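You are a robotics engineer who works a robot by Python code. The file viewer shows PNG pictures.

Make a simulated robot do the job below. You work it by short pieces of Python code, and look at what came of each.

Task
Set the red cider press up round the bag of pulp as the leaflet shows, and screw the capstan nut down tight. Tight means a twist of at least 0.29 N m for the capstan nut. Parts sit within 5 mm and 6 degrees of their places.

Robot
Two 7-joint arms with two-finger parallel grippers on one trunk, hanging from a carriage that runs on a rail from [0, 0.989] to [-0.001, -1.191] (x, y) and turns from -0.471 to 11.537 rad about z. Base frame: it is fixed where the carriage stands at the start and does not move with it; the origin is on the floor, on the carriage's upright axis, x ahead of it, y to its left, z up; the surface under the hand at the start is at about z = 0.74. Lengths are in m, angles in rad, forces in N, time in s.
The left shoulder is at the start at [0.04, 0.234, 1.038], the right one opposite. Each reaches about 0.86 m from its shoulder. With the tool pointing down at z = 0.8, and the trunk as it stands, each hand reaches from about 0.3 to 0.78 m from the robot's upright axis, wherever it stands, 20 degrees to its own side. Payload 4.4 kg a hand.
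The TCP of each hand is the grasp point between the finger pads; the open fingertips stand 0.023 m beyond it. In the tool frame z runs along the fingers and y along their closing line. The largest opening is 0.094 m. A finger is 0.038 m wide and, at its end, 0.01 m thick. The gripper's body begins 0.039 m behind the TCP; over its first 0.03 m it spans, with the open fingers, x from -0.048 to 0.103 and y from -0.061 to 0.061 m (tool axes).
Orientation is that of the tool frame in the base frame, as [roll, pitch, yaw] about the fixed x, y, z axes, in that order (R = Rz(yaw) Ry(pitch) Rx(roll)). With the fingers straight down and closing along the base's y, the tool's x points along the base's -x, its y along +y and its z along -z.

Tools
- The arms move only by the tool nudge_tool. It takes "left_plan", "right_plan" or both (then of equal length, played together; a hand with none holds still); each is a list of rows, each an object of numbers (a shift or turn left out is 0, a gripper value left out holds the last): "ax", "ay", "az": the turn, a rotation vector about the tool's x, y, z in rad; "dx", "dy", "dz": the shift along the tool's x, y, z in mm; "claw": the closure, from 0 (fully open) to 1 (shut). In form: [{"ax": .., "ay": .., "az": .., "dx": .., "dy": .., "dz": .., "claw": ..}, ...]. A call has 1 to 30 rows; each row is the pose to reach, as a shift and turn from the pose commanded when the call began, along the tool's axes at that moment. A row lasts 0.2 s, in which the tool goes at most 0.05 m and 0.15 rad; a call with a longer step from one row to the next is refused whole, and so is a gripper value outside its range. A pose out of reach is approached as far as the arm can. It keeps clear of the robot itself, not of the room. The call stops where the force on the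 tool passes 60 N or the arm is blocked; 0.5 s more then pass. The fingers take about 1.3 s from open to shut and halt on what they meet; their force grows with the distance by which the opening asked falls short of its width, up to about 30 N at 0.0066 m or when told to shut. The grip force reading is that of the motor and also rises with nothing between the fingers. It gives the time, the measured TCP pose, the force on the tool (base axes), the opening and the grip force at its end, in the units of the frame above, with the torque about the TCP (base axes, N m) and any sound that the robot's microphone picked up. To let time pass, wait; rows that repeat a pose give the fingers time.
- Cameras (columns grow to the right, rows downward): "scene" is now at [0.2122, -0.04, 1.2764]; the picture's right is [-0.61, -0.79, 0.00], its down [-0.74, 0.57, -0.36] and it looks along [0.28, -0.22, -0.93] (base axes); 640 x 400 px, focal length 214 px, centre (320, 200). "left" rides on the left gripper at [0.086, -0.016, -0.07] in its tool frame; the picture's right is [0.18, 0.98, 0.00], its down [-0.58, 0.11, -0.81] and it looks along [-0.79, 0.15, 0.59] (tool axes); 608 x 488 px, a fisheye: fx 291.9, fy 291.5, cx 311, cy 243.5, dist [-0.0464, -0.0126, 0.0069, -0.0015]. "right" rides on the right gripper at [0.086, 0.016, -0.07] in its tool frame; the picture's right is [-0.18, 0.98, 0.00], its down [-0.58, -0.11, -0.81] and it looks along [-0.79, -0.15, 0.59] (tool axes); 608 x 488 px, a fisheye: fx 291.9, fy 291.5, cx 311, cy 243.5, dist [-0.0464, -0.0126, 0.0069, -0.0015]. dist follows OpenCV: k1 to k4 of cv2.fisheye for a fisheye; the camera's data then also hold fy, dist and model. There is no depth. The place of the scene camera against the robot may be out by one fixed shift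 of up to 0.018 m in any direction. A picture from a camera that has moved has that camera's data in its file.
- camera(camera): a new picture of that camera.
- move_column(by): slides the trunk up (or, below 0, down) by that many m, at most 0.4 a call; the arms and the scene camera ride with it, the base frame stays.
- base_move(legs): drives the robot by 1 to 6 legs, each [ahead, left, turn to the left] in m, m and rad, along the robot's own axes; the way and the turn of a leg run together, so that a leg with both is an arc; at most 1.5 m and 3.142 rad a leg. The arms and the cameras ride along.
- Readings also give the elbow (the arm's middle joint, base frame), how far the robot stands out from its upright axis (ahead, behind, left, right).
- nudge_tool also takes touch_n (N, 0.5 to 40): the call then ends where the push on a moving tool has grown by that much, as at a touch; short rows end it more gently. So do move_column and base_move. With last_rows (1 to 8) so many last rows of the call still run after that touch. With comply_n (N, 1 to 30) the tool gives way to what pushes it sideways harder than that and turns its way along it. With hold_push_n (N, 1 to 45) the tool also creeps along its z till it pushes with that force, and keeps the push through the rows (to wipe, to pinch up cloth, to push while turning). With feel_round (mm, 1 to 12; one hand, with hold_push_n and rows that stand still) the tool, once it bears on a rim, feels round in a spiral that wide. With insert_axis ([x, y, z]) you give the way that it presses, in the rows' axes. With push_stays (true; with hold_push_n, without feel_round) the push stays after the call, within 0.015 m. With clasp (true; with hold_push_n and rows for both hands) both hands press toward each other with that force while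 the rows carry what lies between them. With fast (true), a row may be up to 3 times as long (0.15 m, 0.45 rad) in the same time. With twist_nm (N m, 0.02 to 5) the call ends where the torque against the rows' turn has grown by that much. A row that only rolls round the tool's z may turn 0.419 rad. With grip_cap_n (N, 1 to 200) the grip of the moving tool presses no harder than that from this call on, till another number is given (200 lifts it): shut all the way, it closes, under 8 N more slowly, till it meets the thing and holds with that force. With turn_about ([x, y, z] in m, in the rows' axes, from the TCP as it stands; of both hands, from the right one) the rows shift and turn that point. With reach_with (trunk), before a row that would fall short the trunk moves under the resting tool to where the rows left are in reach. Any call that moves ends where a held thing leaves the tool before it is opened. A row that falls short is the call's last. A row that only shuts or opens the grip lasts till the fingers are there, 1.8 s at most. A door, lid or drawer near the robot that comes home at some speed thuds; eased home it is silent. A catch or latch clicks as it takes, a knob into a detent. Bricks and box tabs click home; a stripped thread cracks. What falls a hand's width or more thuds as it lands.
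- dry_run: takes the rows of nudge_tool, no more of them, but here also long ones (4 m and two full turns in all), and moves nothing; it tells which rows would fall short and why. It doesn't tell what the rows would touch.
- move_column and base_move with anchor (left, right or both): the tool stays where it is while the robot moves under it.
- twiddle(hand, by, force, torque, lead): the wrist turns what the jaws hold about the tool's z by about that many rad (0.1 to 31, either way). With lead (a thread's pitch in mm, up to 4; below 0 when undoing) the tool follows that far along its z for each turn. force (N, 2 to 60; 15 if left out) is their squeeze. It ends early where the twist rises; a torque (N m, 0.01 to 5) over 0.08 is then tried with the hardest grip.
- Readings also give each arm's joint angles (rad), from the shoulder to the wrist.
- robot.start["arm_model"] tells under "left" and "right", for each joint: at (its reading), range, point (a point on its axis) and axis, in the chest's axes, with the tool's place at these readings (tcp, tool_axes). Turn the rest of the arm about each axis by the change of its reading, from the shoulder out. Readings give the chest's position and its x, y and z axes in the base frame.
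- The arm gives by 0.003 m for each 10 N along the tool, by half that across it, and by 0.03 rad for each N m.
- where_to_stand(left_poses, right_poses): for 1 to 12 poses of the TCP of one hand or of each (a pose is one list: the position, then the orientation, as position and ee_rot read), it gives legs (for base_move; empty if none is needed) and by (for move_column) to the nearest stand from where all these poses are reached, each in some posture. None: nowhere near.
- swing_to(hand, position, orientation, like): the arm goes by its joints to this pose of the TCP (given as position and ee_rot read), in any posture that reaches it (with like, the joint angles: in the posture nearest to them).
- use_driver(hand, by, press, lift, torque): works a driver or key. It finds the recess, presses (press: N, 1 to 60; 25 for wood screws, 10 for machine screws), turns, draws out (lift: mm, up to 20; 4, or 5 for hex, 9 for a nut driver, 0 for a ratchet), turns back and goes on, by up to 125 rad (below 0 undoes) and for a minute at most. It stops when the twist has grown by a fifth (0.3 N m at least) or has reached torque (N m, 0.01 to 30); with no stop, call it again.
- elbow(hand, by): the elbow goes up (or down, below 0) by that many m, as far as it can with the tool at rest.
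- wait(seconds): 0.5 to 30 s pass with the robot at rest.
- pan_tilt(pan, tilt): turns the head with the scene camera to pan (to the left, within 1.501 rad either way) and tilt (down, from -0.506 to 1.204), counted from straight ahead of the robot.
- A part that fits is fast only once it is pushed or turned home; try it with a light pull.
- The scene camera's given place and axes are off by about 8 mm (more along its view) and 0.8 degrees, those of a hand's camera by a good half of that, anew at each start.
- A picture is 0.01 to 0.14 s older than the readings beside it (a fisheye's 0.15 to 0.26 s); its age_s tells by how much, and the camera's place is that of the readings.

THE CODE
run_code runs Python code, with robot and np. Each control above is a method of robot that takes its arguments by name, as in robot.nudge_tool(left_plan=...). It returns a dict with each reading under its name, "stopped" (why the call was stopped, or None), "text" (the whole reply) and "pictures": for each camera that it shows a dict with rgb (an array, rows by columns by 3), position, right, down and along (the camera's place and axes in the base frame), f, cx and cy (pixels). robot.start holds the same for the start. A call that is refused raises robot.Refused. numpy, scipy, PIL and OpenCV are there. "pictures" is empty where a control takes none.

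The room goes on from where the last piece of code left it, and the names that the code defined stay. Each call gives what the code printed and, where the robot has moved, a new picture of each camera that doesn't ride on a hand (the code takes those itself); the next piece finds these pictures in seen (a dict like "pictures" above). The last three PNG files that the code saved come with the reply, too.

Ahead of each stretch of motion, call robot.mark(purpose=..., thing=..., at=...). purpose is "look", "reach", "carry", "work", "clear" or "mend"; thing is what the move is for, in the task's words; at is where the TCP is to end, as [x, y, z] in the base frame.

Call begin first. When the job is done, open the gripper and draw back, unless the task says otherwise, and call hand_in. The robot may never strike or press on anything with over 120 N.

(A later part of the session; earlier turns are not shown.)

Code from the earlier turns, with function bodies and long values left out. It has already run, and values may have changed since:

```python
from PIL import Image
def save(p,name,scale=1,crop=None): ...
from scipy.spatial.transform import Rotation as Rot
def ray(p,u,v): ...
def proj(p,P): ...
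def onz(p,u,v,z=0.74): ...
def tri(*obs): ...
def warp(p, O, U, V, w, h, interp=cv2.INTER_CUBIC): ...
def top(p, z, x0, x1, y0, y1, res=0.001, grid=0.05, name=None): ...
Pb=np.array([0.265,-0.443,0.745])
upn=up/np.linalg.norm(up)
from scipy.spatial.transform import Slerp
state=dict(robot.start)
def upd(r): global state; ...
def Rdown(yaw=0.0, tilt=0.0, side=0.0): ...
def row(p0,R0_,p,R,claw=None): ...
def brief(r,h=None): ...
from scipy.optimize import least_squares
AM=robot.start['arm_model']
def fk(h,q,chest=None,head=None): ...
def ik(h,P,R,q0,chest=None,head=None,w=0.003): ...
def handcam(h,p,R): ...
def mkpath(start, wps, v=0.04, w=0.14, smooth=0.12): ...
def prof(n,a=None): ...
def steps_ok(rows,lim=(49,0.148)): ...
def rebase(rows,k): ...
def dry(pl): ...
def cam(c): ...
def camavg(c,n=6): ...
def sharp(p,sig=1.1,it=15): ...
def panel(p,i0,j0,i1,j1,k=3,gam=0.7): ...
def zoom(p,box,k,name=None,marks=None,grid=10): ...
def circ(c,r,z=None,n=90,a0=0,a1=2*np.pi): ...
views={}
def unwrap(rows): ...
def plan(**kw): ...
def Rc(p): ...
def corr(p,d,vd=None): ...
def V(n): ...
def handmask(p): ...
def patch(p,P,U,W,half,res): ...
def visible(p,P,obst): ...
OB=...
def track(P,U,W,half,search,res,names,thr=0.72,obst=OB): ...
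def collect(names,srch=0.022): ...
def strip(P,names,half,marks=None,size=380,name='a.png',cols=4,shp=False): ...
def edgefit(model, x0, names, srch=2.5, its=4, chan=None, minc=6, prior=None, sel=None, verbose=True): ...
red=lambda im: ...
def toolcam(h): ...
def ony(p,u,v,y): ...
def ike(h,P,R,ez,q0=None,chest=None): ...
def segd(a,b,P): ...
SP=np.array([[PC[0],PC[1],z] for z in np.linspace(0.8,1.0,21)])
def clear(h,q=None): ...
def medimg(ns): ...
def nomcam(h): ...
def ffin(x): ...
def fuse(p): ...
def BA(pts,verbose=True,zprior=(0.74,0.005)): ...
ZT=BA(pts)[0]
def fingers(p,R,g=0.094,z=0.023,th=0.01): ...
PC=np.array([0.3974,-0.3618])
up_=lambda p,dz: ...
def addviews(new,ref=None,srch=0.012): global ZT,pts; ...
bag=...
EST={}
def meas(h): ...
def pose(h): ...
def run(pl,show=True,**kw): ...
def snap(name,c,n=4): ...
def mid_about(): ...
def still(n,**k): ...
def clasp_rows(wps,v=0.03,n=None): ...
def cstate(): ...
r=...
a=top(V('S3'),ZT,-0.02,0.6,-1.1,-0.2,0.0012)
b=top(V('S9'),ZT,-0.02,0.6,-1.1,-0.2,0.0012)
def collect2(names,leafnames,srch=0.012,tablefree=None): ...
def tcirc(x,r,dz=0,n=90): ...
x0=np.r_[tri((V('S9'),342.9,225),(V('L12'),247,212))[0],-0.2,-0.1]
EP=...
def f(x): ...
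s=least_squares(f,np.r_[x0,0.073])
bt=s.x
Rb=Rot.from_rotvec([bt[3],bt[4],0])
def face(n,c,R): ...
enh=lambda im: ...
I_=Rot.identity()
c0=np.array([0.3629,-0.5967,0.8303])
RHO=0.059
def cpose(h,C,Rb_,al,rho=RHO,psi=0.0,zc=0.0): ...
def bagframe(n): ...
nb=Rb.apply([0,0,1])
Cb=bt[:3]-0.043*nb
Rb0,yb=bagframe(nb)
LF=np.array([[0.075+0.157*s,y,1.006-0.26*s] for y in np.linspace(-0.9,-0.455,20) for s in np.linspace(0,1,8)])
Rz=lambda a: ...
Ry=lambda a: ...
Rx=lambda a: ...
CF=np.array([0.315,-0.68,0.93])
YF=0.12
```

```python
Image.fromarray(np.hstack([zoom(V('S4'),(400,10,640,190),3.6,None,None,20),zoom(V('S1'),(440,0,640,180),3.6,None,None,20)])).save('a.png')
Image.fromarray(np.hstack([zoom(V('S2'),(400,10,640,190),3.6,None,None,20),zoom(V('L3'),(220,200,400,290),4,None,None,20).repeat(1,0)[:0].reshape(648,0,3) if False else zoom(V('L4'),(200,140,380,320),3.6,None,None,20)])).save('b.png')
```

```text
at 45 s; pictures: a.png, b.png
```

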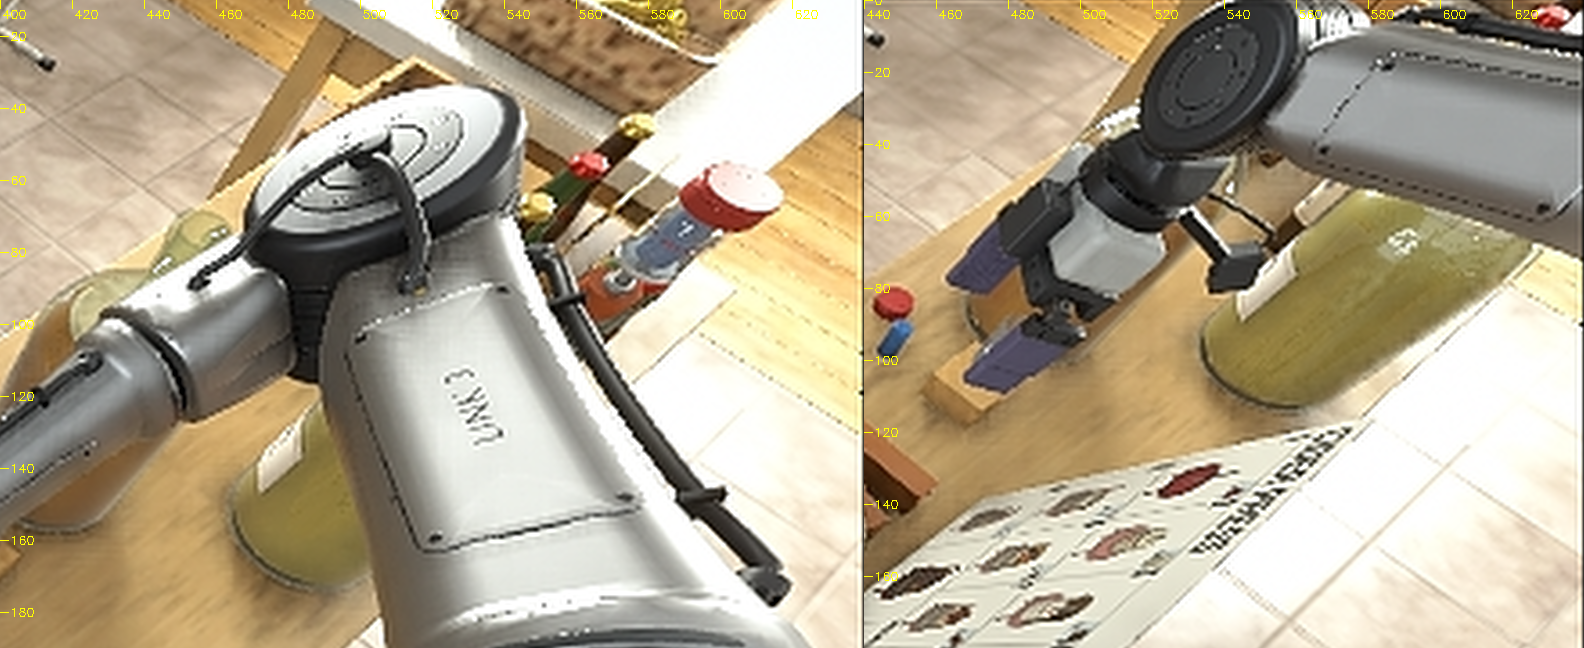

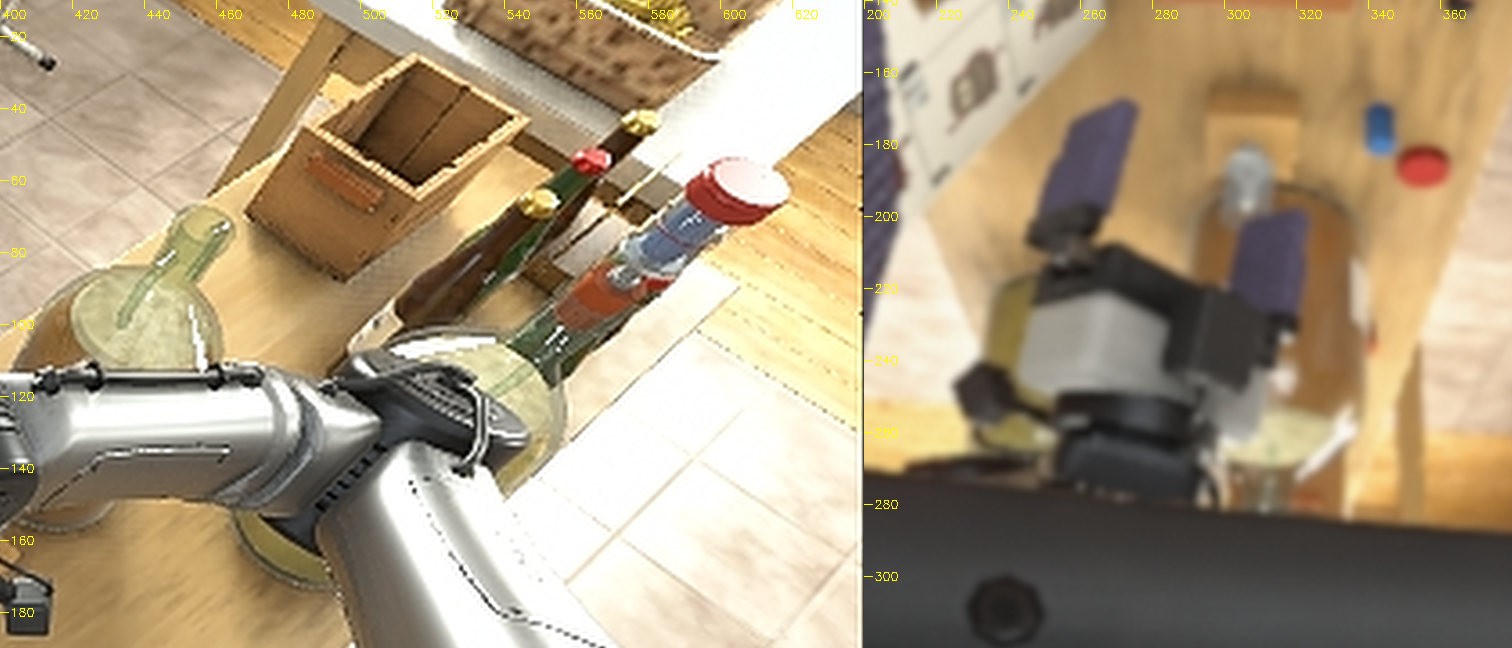

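```python
print('green base',onz(V('S1'),554,96,ZT),onz(V('S2'),488,152,ZT))
for z in(1.0,1.05,1.1,1.13,1.16,1.2): print(z,'cap',onz(V('S2'),607,60,z),'neck',onz(V('S2'),457,72,z))
def seqrows(seq,n=30):
    # seq: list of (C,Rb,aL,aR); from present poses
    out={}
    for h in('left','right'):
        p0,R0_=pose(h);out[h+'_plan']=unwrap([row(p0,R0_,*cpose(h,C_,R_,aL if h=='left' else aR)) for C_,R_,aL,aR in seq])
    return out
H=np.pi/2
for CF,YF in(([0.38,-0.47,1.14],0.0),([0.36,-0.56,1.11],0.0),([0.36,-0.56,1.11],-0.2),([0.315,-0.68,0.93],0.1)):
  for sg in(1,-1):
    CF=np.array(CF)
    seq=[(Cb+[0,0.1,0.25],Rb0,0.14,0.35),(Cb+[0,0,0.1],Rb0,0.14,0.35),(Cb,Rb0,0.14,0.35),([0.32,-0.68,0.93],Rz(YF),0.3,0.3),(CF,Rz(YF),0.4,0.4)]+[(CF,Rz(YF),a,a) for a in(0.7,1.0,1.3,H)]+[(CF,Rz(YF)*Ry(sg*a),H,H) for a in np.linspace(0,np.pi,7)[1:]]+[(CF,Rz(YF)*Ry(sg*np.pi),a,a) for a in(1.8,2.05,2.3)]+[(C_,Rz(YF)*Ry(sg*np.pi),2.3,2.3) for C_ in([0.37,-0.56,1.08],np.r_[PC,1.065],np.r_[PC,0.95],np.r_[PC,0.851])]
    print(CF,YF,sg,robot.dry_run(**seqrows(seq))['text'])
```

```text
green base [ 0.1939 -1.332   0.7462] [ 0.1884 -1.3224  0.7462]
1.0 cap [ 0.1799 -1.6026  1.    ] neck [ 0.4274 -1.1912  1.    ]
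1.05 cap [ 0.1838 -1.4828  1.05  ] neck [ 0.4042 -1.1164  1.05  ]
1.1 cap [ 0.1876 -1.363   1.1   ] neck [ 0.3809 -1.0417  1.1   ]
1.13 cap [ 0.1899 -1.2911  1.13  ] neck [ 0.3669 -0.9968  1.13  ]
1.16 cap [ 0.1923 -1.2192  1.16  ] neck [ 0.353 -0.952  1.16 ]
1.2 cap [ 0.1953 -1.1234  1.2   ] neck [ 0.3344 -0.8922  1.2   ]
[ 0.38 -0.47  1.14] 0.0 1 right hand would fall short: row 2 (row 2: joint 4 at its end (1 is at the shoulder); short by 0.168 m and 0.0 rad; another posture of the arm reaches the last pose; with reach_with the robot looks for a place from which the rows are in reach)
[ 0.38 -0.47  1.14] 0.0 -1 left hand would fall short: row 14, 15, 16, 17, 18, 19, 20, 21, 22 (row 14: joint 7 at its end (1 is at the shoulder); short by 0.001 m and 0.175 rad; another posture of the arm reaches the last pose; with reach_with the robot looks for a place from which the rows are in reach)
right hand would fall short: row 2, 14, 15, 16, 17, 18, 19, 20, 21, 22 (row 2: joint 4 at its end (1 is at the shoulder); short by 0.168 m and 0.0 rad; another posture of the arm reaches the last pose; with reach_with the robot looks for a place from which the rows are in reach)
[ 0.36 -0.56  1.11] 0.0 1 right hand would fall short: row 2 (row 2: joint 4 at its end (1 is at the shoulder); short by 0.168 m and 0.0 rad; another posture of the arm reaches the last pose; with reach_with the robot looks for a place from which the rows are in reach)
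[ 0.36 -0.56  1.11] 0.0 -1 right hand would fall short: row 2, 14, 15, 16, 17, 18, 19, 20, 21, 22 (row 2: joint 4 at its end (1 is at the shoulder); short by 0.168 m and 0.0 rad; another posture of the arm reaches the last pose; with reach_with the robot looks for a place from which the rows are in reach)
[ 0.36 -0.56  1.11] -0.2 1 right hand would fall short: row 2 (row 2: joint 4 at its end (1 is at the shoulder); short by 0.168 m and 0.0 rad; another posture of the arm reaches the last pose; with reach_with the robot looks for a place from which the rows are in reach)
[ 0.36 -0.56  1.11] -0.2 -1 left hand would fall short: row 14, 15, 16, 17, 18, 19, 20, 21, 22 (row 14: joint 7 at its end (1 is at the shoulder); short by 0.0 m and 0.332 rad; another posture of the arm reaches the last pose; with reach_with the robot looks for a place from which the rows are in reach)
right hand would fall short: row 2, 14, 15, 16, 17, 18, 19, 20, 21, 22 (row 2: joint 4 at its end (1 is at the shoulder); short by 0.168 m and 0.0 rad; another posture of the arm reaches the last pose; with reach_with the robot looks for a place from which the rows are in reach)
[ 0.315 -0.68   0.93 ] 0.1 1 right hand would fall short: row 2 (row 2: joint 4 at its end (1 is at the shoulder); short by 0.168 m and 0.0 rad; another posture of the arm reaches the last pose; with reach_with the robot looks for a place from which the rows are in reach)
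[ 0.315 -0.68   0.93 ] 0.1 -1 right hand would fall short: row 2, 13, 14, 15, 16, 17, 18, 19, 20, 21, 22 (row 2: joint 4 at its end (1 is at the shoulder); short by 0.168 m and 0.0 rad; another posture of the arm reaches the last pose; with reach_with the robot looks for a place from which the rows are in reach)
at 45 s; pictures: scene
```

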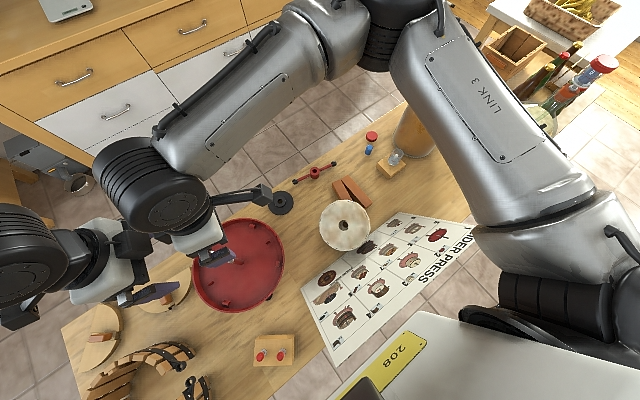

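```python
def jac(h,q,chest):
    P,R,pt=fk(h,q,chest,0.0);J=np.zeros((6,7));Je=np.zeros((3,7))
    for i in range(7):
        d=np.zeros(7);d[i]=1e-5;P2,R2,pt2=fk(h,q+d,chest,0.0);J[:3,i]=(P2-P)/1e-5;J[3:,i]=0.2*(R2*R.inv()).as_rotvec()/1e-5;Je[:,i]=(pt2[3]-pt[3])/1e-5
    return P,R,pt,J,Je
def trackik(h,q,P,R,chest,its=4):
    rg=np.array(AM[h]['range'])
    for _ in range(its):
        p,r,pt,J,Je=jac(h,q,chest);e=np.r_[P-p,0.2*(R*r.inv()).as_rotvec()]
        m=np.minimum(q-rg[:,0],rg[:,1]-q);W=np.diag(np.clip(m/0.3,0.02,1))
        q=np.clip(q+W@J.T@np.linalg.solve(J@W@J.T+1e-6*np.eye(6),e),rg[:,0],rg[:,1])
    p,r,pt=fk(h,q,chest,0.0);return q,np.linalg.norm(np.r_[P-p,0.2*(R*r.inv()).as_rotvec()]),pt
DJ=np.array([[0.19,-1.32,z] for z in np.linspace(0.95,1.12,6)]+[[0.41,-1.15,z] for z in np.linspace(0.9,1.03,5)])
def interp(a,b,n):
    sl=Slerp([0,1],Rot.concatenate([a[1],b[1]]))
    return [(np.array(a[0])*(1-s)+np.array(b[0])*s,sl(s),a[2]*(1-s)+b[2]*s,a[3]*(1-s)+b[3]*s) for s in np.linspace(0,1,n+1)[1:]]
def simflip(cy,cz,CF,YF,ez=1.2):
    chest=np.array([0,cy,cz]);CF=np.array(CF);F=Rz(YF);F2=F*Ry(np.pi-1e-4)
    key=[(Cb,Rb0,0.14,0.35),(CF,F,0.3,0.3),(CF,F,H,H),(CF,F2,H,H),(CF,F2,2.33,2.33),([0.36,-0.58,1.07],F2,2.33,2.33),(np.r_[PC,1.065],F2,2.33,2.33),(np.r_[PC,0.851],F2,2.33,2.33)]
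    print('--',cy,cz,CF,YF)
    for h in('left','right'):
        ai=2 if h=='left' else 3
        q,e=ike(h,*cpose(h,Cb,Rb0,key[0][ai]),ez,None,chest)
        for a,b in zip(key[:-1],key[1:]):
            mx=0;me=0;cl=np.ones(3)
            for k in interp(a,b,10):
                q2,e,pt=trackik(h,q,*cpose(h,k[0],k[1],k[ai]),chest);mx=max(mx,np.abs(q2-q).max());me=max(me,e);q=q2
                cl=np.minimum(cl,[min(segd(pt[i],pt[i+1],X) for i in(1,2,3,4)) for X in(SP,LF,DJ)])
            print(' ',h[0],q.round(2),'step',round(mx,2),'err',round(me,3),'elb',pt[3].round(2),'cl',cl.round(2))
simflip(-0.464,1.229,[0.315,-0.68,0.93],0.1)
simflip(-0.464,1.229,[0.36,-0.56,1.11],0.0)
simflip(-0.58,1.229,[0.33,-0.67,0.96],0.0)
simflip(-0.64,1.30,[0.33,-0.68,0.94],0.0,1.27)
```

```text
-- -0.464 1.229 [ 0.315 -0.68   0.93 ] 0.1
  l [ 2.17 -0.38 -2.35  2.02  1.35 -0.26  1.  ] step 0.15 err 0.0 elb [ 0.33 -0.39  1.4 ] cl [0.13 0.16 0.62]
  l [ 0.69  0.4  -1.57  1.97 -0.89 -0.09  1.59] step 0.6 err 0.0 elb [ 0.27 -0.11  0.95] cl [0.07 0.15 0.64]
  l [ 0.57  0.39 -1.42  1.97  0.78 -0.08  2.98] step 0.24 err 0.0 elb [ 0.24 -0.12  0.93] cl [0.11 0.15 0.72]
  l [ 0.41  0.12 -1.03  2.15  0.64 -1.4   3.  ] step 0.14 err 0.0 elb [ 0.21 -0.21  0.89] cl [0.11 0.15 0.68]
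  l [ 0.54  0.04 -0.56  2.34  0.97 -1.88  3.  ] step 0.06 err 0.0 elb [ 0.26 -0.23  0.92] cl [0.11 0.18 0.69]
  l [ 0.44  0.63 -0.15  2.3   1.55 -1.7   2.71] step 0.08 err 0.0 elb [ 0.2  -0.01  0.97] cl [0.13 0.26 0.82]
  l [ 0.04  0.56 -0.23  2.03  1.26 -1.42  2.17] step 0.06 err 0.0 elb [ 0.08 -0.04  0.91] cl [0.21 0.31 0.99]
  r [ 1.78  1.35 -2.2   2.36  1.5  -1.   -0.72] step 0.05 err 0.0 elb [ 0.15 -1.06  1.23] cl [0.41 0.22 0.27]
  r [ 0.22  1.26 -0.88  1.83  2.86 -1.17 -2.12] step 0.56 err 0.001 elb [ 0.09 -1.05  1.1 ] cl [0.49 0.14 0.22]
  r [ 0.22  1.26 -0.88  1.83  2.86 -1.17  1.02] step 0.31 err 0.0 elb [ 0.09 -1.05  1.1 ] cl [0.54 0.14 0.23]
  r [ 0.72  1.46 -1.21  2.16  2.08 -0.87  1.75] step 0.12 err 0.0 elb [ 0.09 -1.07  1.18] cl [0.53 0.16 0.23]
  r [ 1.05  1.22 -1.06  2.28  1.99 -1.07  2.37] step 0.07 err 0.0 elb [ 0.18 -1.04  1.17] cl [0.47 0.19 0.26]
  r [ 1.2   0.57 -1.24  2.11  1.54 -1.04  2.9 ] step 0.08 err 0.0 elb [ 0.35 -0.88  1.12] cl [0.28 0.19 0.24]
  r [ 0.88  0.56 -1.43  1.86  1.35 -0.78  2.57] step 0.04 err 0.0 elb [ 0.3  -0.87  1.02] cl [0.21 0.15 0.29]
-- -0.464 1.229 [ 0.36 -0.56  1.11] 0.0
  l [ 2.74 -0.13 -2.57  2.17  0.35  0.42  1.82] step 0.33 err 0.003 elb [ 0.21 -0.3   1.56] cl [0.13 0.17 0.65]
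  l [ 1.22  0.76 -1.58  2.28  0.13  0.06  1.09] step 0.21 err 0.0 elb [0.31 0.01 1.13] cl [0.12 0.32 0.79]
  l [ 1.59  0.7  -2.    2.28  1.45  0.32  3.  ] step 0.27 err 0.0 elb [ 0.34 -0.01  1.22] cl [0.12 0.32 0.84]
  l [ 0.65  0.03 -0.46  2.31  1.17 -1.96  3.  ] step 0.29 err 0.001 elb [ 0.29 -0.23  0.95] cl [0.11 0.26 0.82]
  l [ 0.59  0.09 -0.58  2.28  1.09 -1.82  2.94] step 0.02 err 0.0 elb [ 0.27 -0.21  0.93] cl [0.11 0.26 0.8 ]
  l [ 0.46  0.53 -0.11  2.23  1.57 -1.84  2.62] step 0.05 err 0.0 elb [ 0.21 -0.04  0.95] cl [0.12 0.27 0.82]
  l [ 0.07  0.46 -0.16  1.97  1.26 -1.59  2.06] step 0.06 err 0.0 elb [ 0.1  -0.07  0.89] cl [0.21 0.3  0.99]
  r [ 2.04  1.   -1.87  2.36  1.9  -1.18 -0.28] step 0.1 err 0.0 elb [ 0.25 -1.    1.32] cl [0.39 0.22 0.27]
  r [ 0.71  1.26 -1.    2.26  2.86 -0.64 -1.65] step 0.45 err 0.0 elb [ 0.14 -1.05  1.14] cl [0.46 0.17 0.26]
  r [ 0.71  1.26 -1.    2.26  2.86 -0.64  1.49] step 0.31 err 0.0 elb [ 0.14 -1.05  1.14] cl [0.46 0.17 0.26]
  r [ 1.72  1.25 -1.69  2.36  2.06 -0.84  2.51] step 0.22 err 0.0 elb [ 0.19 -1.04  1.25] cl [0.46 0.19 0.27]
  r [ 1.64  1.3  -1.74  2.34  2.03 -0.81  2.39] step 0.01 err 0.0 elb [ 0.17 -1.05  1.23] cl [0.47 0.22 0.29]
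  r [ 2.04  0.46 -2.21  2.18  1.83 -0.19  3.  ] step 0.27 err 0.001 elb [ 0.36 -0.84  1.37] cl [0.28 0.22 0.3 ]
  r [ 1.7   0.19 -2.57  1.92  2.08  0.24  2.54] step 0.13 err 0.002 elb [ 0.41 -0.75  1.25] cl [0.21 0.23 0.46]
-- -0.58 1.229 [ 0.33 -0.67  0.96] 0.0
  l [ 2.3  -0.15 -2.56  2.26  0.81 -0.1   1.25] step 0.09 err 0.0 elb [ 0.33 -0.42  1.45] cl [0.13 0.16 0.63]
  l [ 0.78  0.74 -1.52  2.1  -0.18  0.22  0.99] step 0.2 err 0.0 elb [ 0.25 -0.11  1.02] cl [0.07 0.2  0.65]
  l [ 1.23  0.67 -2.07  2.1   1.12  0.43  2.96] step 0.24 err 0.0 elb [ 0.33 -0.14  1.11] cl [0.06 0.2  0.73]
  l [ 0.7   0.58 -1.1   2.31  1.08 -1.15  3.  ] step 0.19 err 0.0 elb [ 0.26 -0.16  0.99] cl [0.06 0.2  0.69]
  l [ 0.97  0.85 -0.96  2.38  1.55 -1.13  2.93] step 0.05 err 0.0 elb [ 0.27 -0.08  1.09] cl [0.1  0.23 0.7 ]
  l [ 0.76  1.37 -0.76  2.1   2.12 -1.17  2.11] step 0.09 err 0.0 elb [0.12 0.02 1.18] cl [0.2  0.25 0.82]
  l [ 0.47  1.2  -0.95  1.85  1.95 -0.93  1.76] step 0.04 err 0.0 elb [ 0.13 -0.01  1.09] cl [0.21 0.25 0.91]
  r [ 1.84  0.93 -2.19  2.45  1.38 -0.89 -0.07] step 0.05 err 0.0 elb [ 0.28 -1.1   1.28] cl [0.41 0.22 0.22]
  r [ 0.45  1.15 -1.12  2.09  2.86 -0.69 -2.06] step 0.34 err 0.0 elb [ 0.13 -1.15  1.08] cl [0.48 0.17 0.17]
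  r [ 0.45  1.15 -1.12  2.09  2.86 -0.69  1.08] step 0.31 err 0.0 elb [ 0.13 -1.15  1.08] cl [0.56 0.17 0.19]
  r [ 1.91  1.06 -2.5   2.36  1.89 -0.28  2.32] step 0.19 err 0.0 elb [ 0.24 -1.13  1.27] cl [0.53 0.18 0.17]
  r [ 2.16  0.76 -2.37  2.38  2.06 -0.24  2.62] step 0.05 err 0.0 elb [ 0.29 -1.06  1.37] cl [0.47 0.23 0.24]
  r [ 2.13  0.06 -2.26  1.99  2.23 -0.    2.88] step 0.09 err 0.0 elb [ 0.37 -0.81  1.41] cl [0.28 0.23 0.37]
  r [ 1.73 -0.15 -2.56  1.75  2.2   0.3   2.71] step 0.06 err 0.0 elb [ 0.41 -0.74  1.26] cl [0.21 0.23 0.46]
-- -0.64 1.3 [ 0.33 -0.68  0.94] 0.0
  l [ 1.91  0.11 -2.57  2.23  0.78 -0.4   0.92] step 0.09 err 0.0 elb [ 0.4  -0.38  1.4 ] cl [0.12 0.16 0.61]
  l [ 0.61  0.79 -1.49  1.89 -0.13  0.48  0.79] step 0.22 err 0.0 elb [ 0.21 -0.16  1.07] cl [0.08 0.19 0.63]
  l [ 1.24  0.61 -2.36  1.89  1.01  0.75  3.  ] step 0.25 err 0.0 elb [ 0.34 -0.21  1.18] cl [0.06 0.19 0.72]
  l [ 1.02  0.79 -1.7   2.2   1.04 -0.59  3.  ] step 0.15 err 0.0 elb [ 0.28 -0.16  1.15] cl [0.06 0.19 0.68]
  l [ 1.67  1.08 -2.04  2.33  1.78 -0.52  2.55] step 0.1 err 0.0 elb [ 0.24 -0.09  1.31] cl [0.12 0.26 0.69]
  l [ 1.63  1.47 -1.94  1.95  2.31 -1.02  1.7 ] step 0.13 err 0.0 elb [ 0.11 -0.04  1.29] cl [0.2  0.3  0.82]
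  l [ 1.17  1.18 -2.02  1.58  2.59 -0.72  1.13] step 0.06 err 0.0 elb [ 0.19 -0.07  1.22] cl [0.21 0.3  0.87]
  r [ 1.83  0.49 -2.54  2.31  0.93 -0.53  0.46] step 0.03 err 0.0 elb [ 0.37 -1.03  1.36] cl [0.41 0.22 0.3 ]
  r [ 1.11  0.88 -2.15  1.88  0.54  0.74  0.22] step 0.15 err 0.0 elb [ 0.26 -1.15  1.17] cl [0.49 0.19 0.14]
  r [ 1.38  0.68 -2.57  1.88  0.95  0.95  3.  ] step 0.31 err 0.017 elb [ 0.33 -1.1   1.22] cl [0.56 0.19 0.14]
  r [ 1.5   0.89 -2.3   2.22  1.14 -0.2   2.96] step 0.16 err 0.019 elb [ 0.29 -1.15  1.26] cl [0.53 0.2  0.15]
  r [ 0.96  0.72 -1.21  2.3   1.29 -1.01  3.  ] step 0.15 err 0.0 elb [ 0.29 -1.1   1.14] cl [0.47 0.25 0.17]
  r [ 0.84  0.03 -1.1   1.81  0.98 -1.26  3.  ] step 0.11 err 0.0 elb [ 0.33 -0.86  1.06] cl [0.28 0.19 0.16]
  r [ 0.81  0.09 -1.53  1.44  1.05 -0.66  2.83] step 0.07 err 0.0 elb [ 0.31 -0.88  1.04] cl [0.21 0.19 0.28]
at 45 s; pictures: none, as the robot has not moved
```

```python
def simflip(cy,cz,CF,YF,sg,ezs,al2=2.12,cy2=None,v=True):
    chest=np.array([0,cy,cz]);CF=np.array(CF);F=Rz(YF);F2=F*Ry(sg*(np.pi-1e-4));sh=np.array([0,0 if cy2 is None else cy-cy2,0])
    key=[(Cb,Rb0,0.14,0.35),(CF,F,0.3,0.3),(CF,F,H,H),(CF,F2,H,H),(CF,F2,al2,al2),([0.36,CF[1],1.07],F2,al2,al2),(np.r_[PC,1.065]+sh,F2,al2,al2),(np.r_[PC,0.851]+sh,F2,al2,al2)]
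    print('--',cy,cz,CF,YF,sg)
    for h,ez in zip(('left','right'),ezs):
        ai=2 if h=='left' else 3
        q,e=ike(h,*cpose(h,Cb,Rb0,key[0][ai]),ez,None,chest)
        if v: print(' ',h[0],q.round(2))
        for j,(a,b) in enumerate(zip(key[:-1],key[1:])):
            mx=0;me=0;cl=np.ones(3)
            for k in interp(a,b,10):
                q2,e,pt=trackik(h,q,*cpose(h,k[0],k[1],k[ai]),chest);mx=max(mx,np.abs(q2-q).max());me=max(me,e);q=q2
                cl=np.minimum(cl,[min(segd(pt[i],pt[i+1],X+(sh if j>=5 else 0)) for i in(1,2,3,4)) for X in(SP,LF,DJ)])
            if v: print(' ',h[0],q.round(2),'step',round(mx,2),'err',round(me,3),'elb',pt[3].round(2),'cl',cl.round(2))
    off=np.array(state['chest position'])-chest
    seq=[(Cb+[0.04,0.05,0.2],Rb0,0.14,0.35),key[0]]
    for (a,b),n in zip(zip(key[:-1],key[1:]),(2,6,8,3,2,3,3)): seq+=interp(a,b,n)
    print(robot.dry_run(**seqrows([(np.array(k[0])+off,)+tuple(k[1:]) for k in seq]))['text'])
simflip(-0.64,1.42,[0.32,-0.69,0.94],0.0,-1,(1.25,1.25),cy2=-0.40)
simflip(-0.64,1.42,[0.32,-0.69,0.94],0.0,1,(1.25,1.25),cy2=-0.40,v=False)
simflip(-0.56,1.45,[0.32,-0.69,0.94],0.0,-1,(1.25,1.25),cy2=-0.40)
simflip(-0.464,1.45,[0.32,-0.69,0.94],0.0,-1,(1.25,1.25))
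```

```text
-- -0.64 1.42 [ 0.32 -0.69  0.94] 0.0 -1
  l [ 1.1   0.2  -2.57  1.64 -0.01 -0.45  1.31]
  l [ 1.55  0.11 -2.57  2.    0.61 -0.5   0.91] step 0.07 err 0.0 elb [ 0.41 -0.38  1.39] cl [0.14 0.16 0.61]
  l [ 0.37  0.6  -1.33  1.49 -0.31  0.71  0.75] step 0.24 err 0.0 elb [ 0.17 -0.22  1.12] cl [0.1  0.17 0.62]
  l [ 0.01  0.39 -0.68  1.49 -1.04  0.99 -1.94] step 0.29 err 0.0 elb [ 0.07 -0.28  1.07] cl [0.11 0.13 0.71]
  l [ 0.21  0.61 -0.98  1.84 -1.78  0.71 -1.07] step 0.11 err 0.0 elb [ 0.12 -0.21  1.11] cl [0.11 0.14 0.69]
  l [ 0.38  0.65 -0.9   2.08 -1.83  0.89 -0.72] step 0.04 err 0.0 elb [ 0.17 -0.2   1.14] cl [0.13 0.2  0.69]
  l [ 0.37  0.81 -0.8   1.97 -1.51  0.92 -1.01] step 0.03 err 0.0 elb [ 0.16 -0.15  1.17] cl [0.23 0.41 0.95]
  l [ 0.25  0.53 -0.82  1.33 -1.38  0.9  -1.67] step 0.09 err 0.0 elb [ 0.14 -0.24  1.1 ] cl [0.23 0.4  1.  ]
  r [ 1.14  0.36 -2.33  1.76  0.81 -0.83  0.14]
  r [ 1.31  0.66 -2.26  2.09  0.8  -0.71  0.19] step 0.04 err 0.0 elb [ 0.34 -1.08  1.32] cl [0.41 0.22 0.26]
  r [ 0.98  0.65 -2.33  1.49  0.69  1.02  0.05] step 0.19 err 0.0 elb [ 0.29 -1.08  1.23] cl [0.5  0.18 0.17]
  r [ 0.55  0.79 -1.6   1.49  0.03  0.88 -2.63] step 0.28 err 0.0 elb [ 0.19 -1.12  1.18] cl [0.58 0.18 0.17]
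  r [ 0.97  0.88 -2.03  1.84 -0.21  0.22 -2.27] step 0.08 err 0.0 elb [ 0.25 -1.14  1.26] cl [0.56 0.18 0.18]
  r [ 1.46  0.93 -2.27  2.09 -0.18  0.19 -2.04] step 0.05 err 0.0 elb [ 0.28 -1.16  1.37] cl [0.56 0.24 0.2 ]
  r [ 1.41  0.67 -2.18  1.97 -0.11  0.09 -1.96] step 0.03 err 0.0 elb [ 0.34 -1.09  1.35] cl [0.28 0.33 0.41]
  r [ 0.84  0.5  -1.9   1.32 -0.2   0.36 -2.24] step 0.09 err 0.0 elb [ 0.29 -1.03  1.18] cl [0.23 0.25 0.4 ]
every row is in reach
-- -0.64 1.42 [ 0.32 -0.69  0.94] 0.0 1
every row is in reach
-- -0.56 1.45 [ 0.32 -0.69  0.94] 0.0 -1
  l [ 1.02 -0.01 -2.57  1.42  0.13 -0.41  1.31]
  l [ 1.49 -0.13 -2.57  1.8   0.71 -0.44  0.97] step 0.07 err 0.0 elb [ 0.41 -0.39  1.39] cl [0.14 0.16 0.61]
  l [ 0.32  0.37 -1.25  1.31 -0.47  0.71  0.81] step 0.29 err 0.0 elb [ 0.16 -0.22  1.11] cl [0.1  0.17 0.62]
  l [ 0.04  0.19 -0.7   1.31 -1.14  0.98 -1.99] step 0.3 err 0.0 elb [ 0.08 -0.27  1.08] cl [0.11 0.14 0.71]
  l [ 0.2   0.39 -1.    1.68 -1.93  0.72 -1.04] step 0.12 err 0.0 elb [ 0.13 -0.21  1.1 ] cl [0.11 0.15 0.69]
  l [ 0.34  0.41 -0.93  1.95 -2.02  0.94 -0.69] step 0.04 err 0.0 elb [ 0.18 -0.2   1.12] cl [0.13 0.2  0.69]
  l [ 0.3   0.75 -0.74  1.9  -1.54  0.96 -1.09] step 0.05 err 0.0 elb [ 0.15 -0.09  1.18] cl [0.19 0.37 0.88]
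  l [ 0.23  0.45 -0.76  1.19 -1.4   0.95 -1.77] step 0.1 err 0.0 elb [ 0.14 -0.18  1.12] cl [0.23 0.4  1.  ]
  r [ 0.95  0.61 -2.13  1.72  0.74 -0.83 -0.15]
  r [ 1.12  0.91 -2.09  2.02  0.89 -0.69 -0.2 ] step 0.04 err 0.0 elb [ 0.26 -1.07  1.33] cl [0.41 0.22 0.28]
  r [ 0.26  0.79 -1.14  1.29  2.81 -1.15 -2.43] step 0.64 err 0.0 elb [ 0.13 -1.04  1.18] cl [0.5  0.18 0.22]
  r [ 2.97  2.55  2.57  1.35 -0.96  1.18 -1.94] step 5.53 err 0.87 elb [ 0.01 -0.99  1.13] cl [0.48 0.03 0.23]
  r [ 2.97  2.37  2.57  1.71 -1.39  0.99 -1.61] step 0.15 err 0.1 elb [ 0.02 -1.04  1.17] cl [0.56 0.08 0.28]
  r [ 2.97  2.19  2.57  2.03 -1.36  1.02 -1.25] step 0.04 err 0.153 elb [ 0.03 -1.09  1.22] cl [0.56 0.13 0.28]
  r [ 2.97  2.57  2.57  2.03 -1.86  1.27 -0.91] step 0.06 err 0.219 elb [ 0.01 -0.98  1.13] cl [0.3  0.09 0.43]
  r [ 2.97  2.57  2.54  1.43 -1.74  1.05 -1.5 ] step 0.06 err 0.263 elb [ 0.01 -0.98  1.13] cl [0.31 0.03 0.47]
every row is in reach
-- -0.464 1.45 [ 0.32 -0.69  0.94] 0.0 -1
  l [ 0.98 -0.23 -2.57  1.21  0.42 -0.37  1.16]
  l [ 1.5  -0.38 -2.56  1.58  1.04 -0.37  0.85] step 0.08 err 0.0 elb [ 0.38 -0.38  1.4 ] cl [0.15 0.16 0.61]
  l [ 0.29  0.14 -1.17  1.16 -0.67  0.68  0.9 ] step 0.4 err 0.0 elb [ 0.16 -0.21  1.09] cl [0.09 0.17 0.62]
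  l [ 0.08 -0.02 -0.72  1.16 -1.25  0.92 -2.01] step 0.31 err 0.0 elb [ 0.09 -0.26  1.08] cl [0.11 0.15 0.71]
  l [ 0.22  0.16 -1.03  1.53 -2.1   0.73 -0.95] step 0.13 err 0.0 elb [ 0.14 -0.2   1.09] cl [0.11 0.15 0.69]
  l [ 0.34  0.15 -0.95  1.8  -2.2   0.99 -0.64] step 0.04 err 0.0 elb [ 0.18 -0.2   1.1 ] cl [0.13 0.2  0.69]
  l [ 0.2   0.82 -0.58  1.87 -1.42  1.05 -1.24] step 0.09 err 0.0 elb [0.12 0.03 1.19] cl [0.16 0.28 0.73]
  l [ 0.2   0.5  -0.64  1.15 -1.37  1.07 -1.86] step 0.1 err 0.0 elb [ 0.13 -0.06  1.12] cl [0.23 0.4  1.  ]
  r [ 0.75  0.87 -1.83  1.71  0.77 -0.83 -0.51]
  r [ 0.88  1.16 -1.77  1.96  1.12 -0.71 -0.67] step 0.04 err 0.0 elb [ 0.17 -1.03  1.33] cl [0.41 0.22 0.31]
  r [ 0.27  0.87 -1.13  1.12  2.86 -1.38 -2.47] step 0.36 err 0.0 elb [ 0.12 -0.97  1.2 ] cl [0.5  0.17 0.23]
  r [ 0.4   1.24  2.57  1.89  2.86 -1.1   0.27] step 3.53 err 0.935 elb [ 0.06 -1.06  1.34] cl [0.48 0.03 0.23]
  r [ 2.91  2.57 -2.57  1.74 -1.74  1.72 -1.69] step 5.13 err 0.45 elb [-0.   -0.92  1.15] cl [0.65 0.14 0.17]
  r [ 2.97  2.57 -2.57  1.91 -1.61  1.8  -1.37] step 0.03 err 0.222 elb [ 0.01 -0.92  1.15] cl [0.65 0.15 0.24]
  r [ 2.97  2.57 -2.57  2.51 -2.17  1.35 -0.64] step 0.1 err 0.508 elb [ 0.01 -0.92  1.15] cl [0.65 0.15 0.31]
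  r [ 2.78  2.57 -2.57  2.51 -2.53  1.33 -0.58] step 0.05 err 0.658 elb [-0.04 -0.92  1.16] cl [0.65 0.16 0.42]
right hand would fall short: row 13, 14, 15, 16, 17, 18, 19, 20, 21, 22, 23, 24, 25, 26, 27, 28, 29 (row 13: joint 6, 7 at its end (1 is at the shoulder); short by 0.0 m and 0.157 rad; another posture of the arm reaches the last pose; with reach_with the robot looks for a place from which the rows are in reach)
at 45 s; pictures: scene
```

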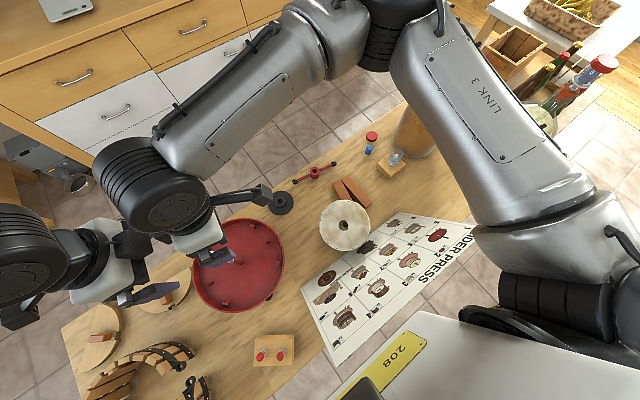

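```python
robot.mark(purpose='mend',thing='bag of pulp',at=[0.395,-0.587,1.10])
r=upd(robot.move_column(by=0.19,anchor='both'));brief(r)
if not r['stopped']:
    r=upd(robot.base_move(legs=[[0,-0.18,0]]));brief(r);print(r['chest position'],r['robot x, y, heading'])
    EST.clear()
    snap('S10','scene');snap('L13','left');snap('R11','right')
    strip(bt[:3],['S10','L13','R11'],0.13,[tcirc(bt,0.072),tcirc(bt,0.072,-0.086)],520,'b.png',3)
```

```text
t 48.0 stopped: None
  left [0.4086, -0.3119, 1.1008] [-3.141, 0.13, 1.428] F [-0.2, -0.2, 0.7] T [0.02, -0.04, 0.0] gap 0.0942 gf 0.0 
     q [1.557, 0.723, -2.053, 2.089, 1.346, -1.03, -0.305] elb [0.3393, -0.0055, 1.4003]
  right [0.3938, -0.4124, 1.0997] [3.141, 0.129, -1.718] F [0.1, 0.3, -0.1] T [0.06, -0.01, -0.02] gap 0.0941 gf 0.0 
     q [1.513, 0.168, -1.974, 1.864, 1.34, -1.073, 0.337] elb [0.4138, -0.7354, 1.383]
t 49.8 stopped: None
  left [0.4089, -0.492, 1.1014] [-3.141, 0.13, 1.43] F [-0.6, 0.3, 0.0] T [0.01, -0.02, 0.0] gap 0.0942 gf 0.0 
     q [1.559, 0.724, -2.053, 2.089, 1.346, -1.031, -0.305] elb [0.3382, -0.1838, 1.3995]
  right [0.3928, -0.5917, 1.1012] [3.141, 0.13, -1.716] F [-0.2, -0.9, -0.1] T [0.03, 0.03, 0.0] gap 0.0941 gf 0.0 
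     q [1.513, 0.168, -1.972, 1.866, 1.34, -1.075, 0.337] elb [0.4105, -0.911, 1.3871]
[-0.0009, -0.6452, 1.4193] [0.0018, -0.6452, 0.0]
at 50 s; pictures: scene, b.png
```

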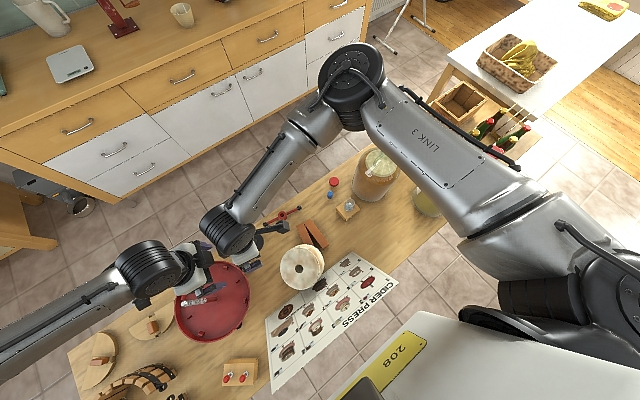

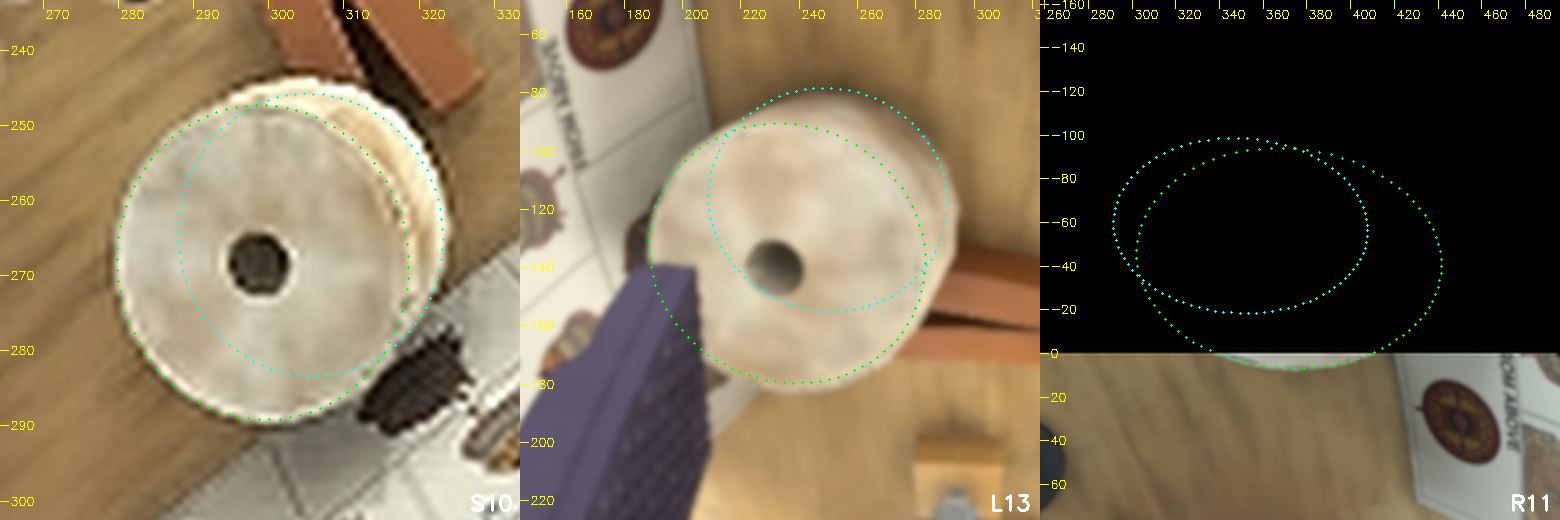

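```python
def cl3(h,q=None):
    pt=fk(h,state[h+'_joint angles'] if q is None else q)[2];return np.array([min(segd(pt[i],pt[i+1],X) for i in(1,2,3,4)) for X in(SP,LF,DJ)]).round(3)
AL={'left':0.12,'right':0.33}
hv={h:cpose(h,Cb,Rb0,AL[h],RHO+0.012,0,0.10) for h in AL};print(hv['left'][0],hv['right'][0])
robot.mark(purpose='reach',thing='bag of pulp',at=list(hv['right'][0]))
pl=plan(left=[hv['left']],right=[((pose('right')[0]+hv['right'][0])/2+[0.01,-0.02,0.02],Slerp([0,1],Rot.concatenate([pose('right')[1],hv['right'][1]]))(0.5)),hv['right']],v=0.03)
if dry(pl):
    run(pl);print(cl3('left'),cl3('right'))
    snap('S11','scene');snap('L14','left');snap('R12','right')
    mk=[tcirc(bt,0.072),tcirc(bt,0.072,-0.086)]
    zoom(sharp(V('L14')),(160,20,450,290),4.5,'a.png',mk);zoom(sharp(V('R12')),(180,20,470,290),4.5,'b.png',mk)
```

```text
[ 0.2785 -0.5481  0.9111] [ 0.3062 -0.7258  0.9623]
9 rows: every row is in reach
t 52.5 stopped: None
  left [0.2781, -0.547, 0.9113] [3.14, 0.424, 1.723] F [0.8, -0.9, 0.5] T [0.01, -0.03, -0.01] gap 0.0942 gf 0.0 
     q [0.902, 0.689, -1.995, 2.007, 0.51, -0.733, 0.323] elb [0.2734, -0.1934, 1.2157]
  right [0.3054, -0.726, 0.9623] [-3.137, 0.025, -1.418] F [-0.1, 0.0, -0.1] T [0.01, 0.04, 0.0] gap 0.0941 gf 0.1 
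     q [1.283, 0.382, -2.232, 2.032, 0.901, -1.04, 0.199] elb [0.3749, -0.9981, 1.3002]
  >> left joints allow a turn about the tool's z of: [4.014, -4.363]
  >> right joints allow a turn about the tool's z of: [4.363, -3.491]
[0.16  0.193 0.685] [0.398 0.259 0.309]
at 53 s; pictures: scene, a.png, b.png
```

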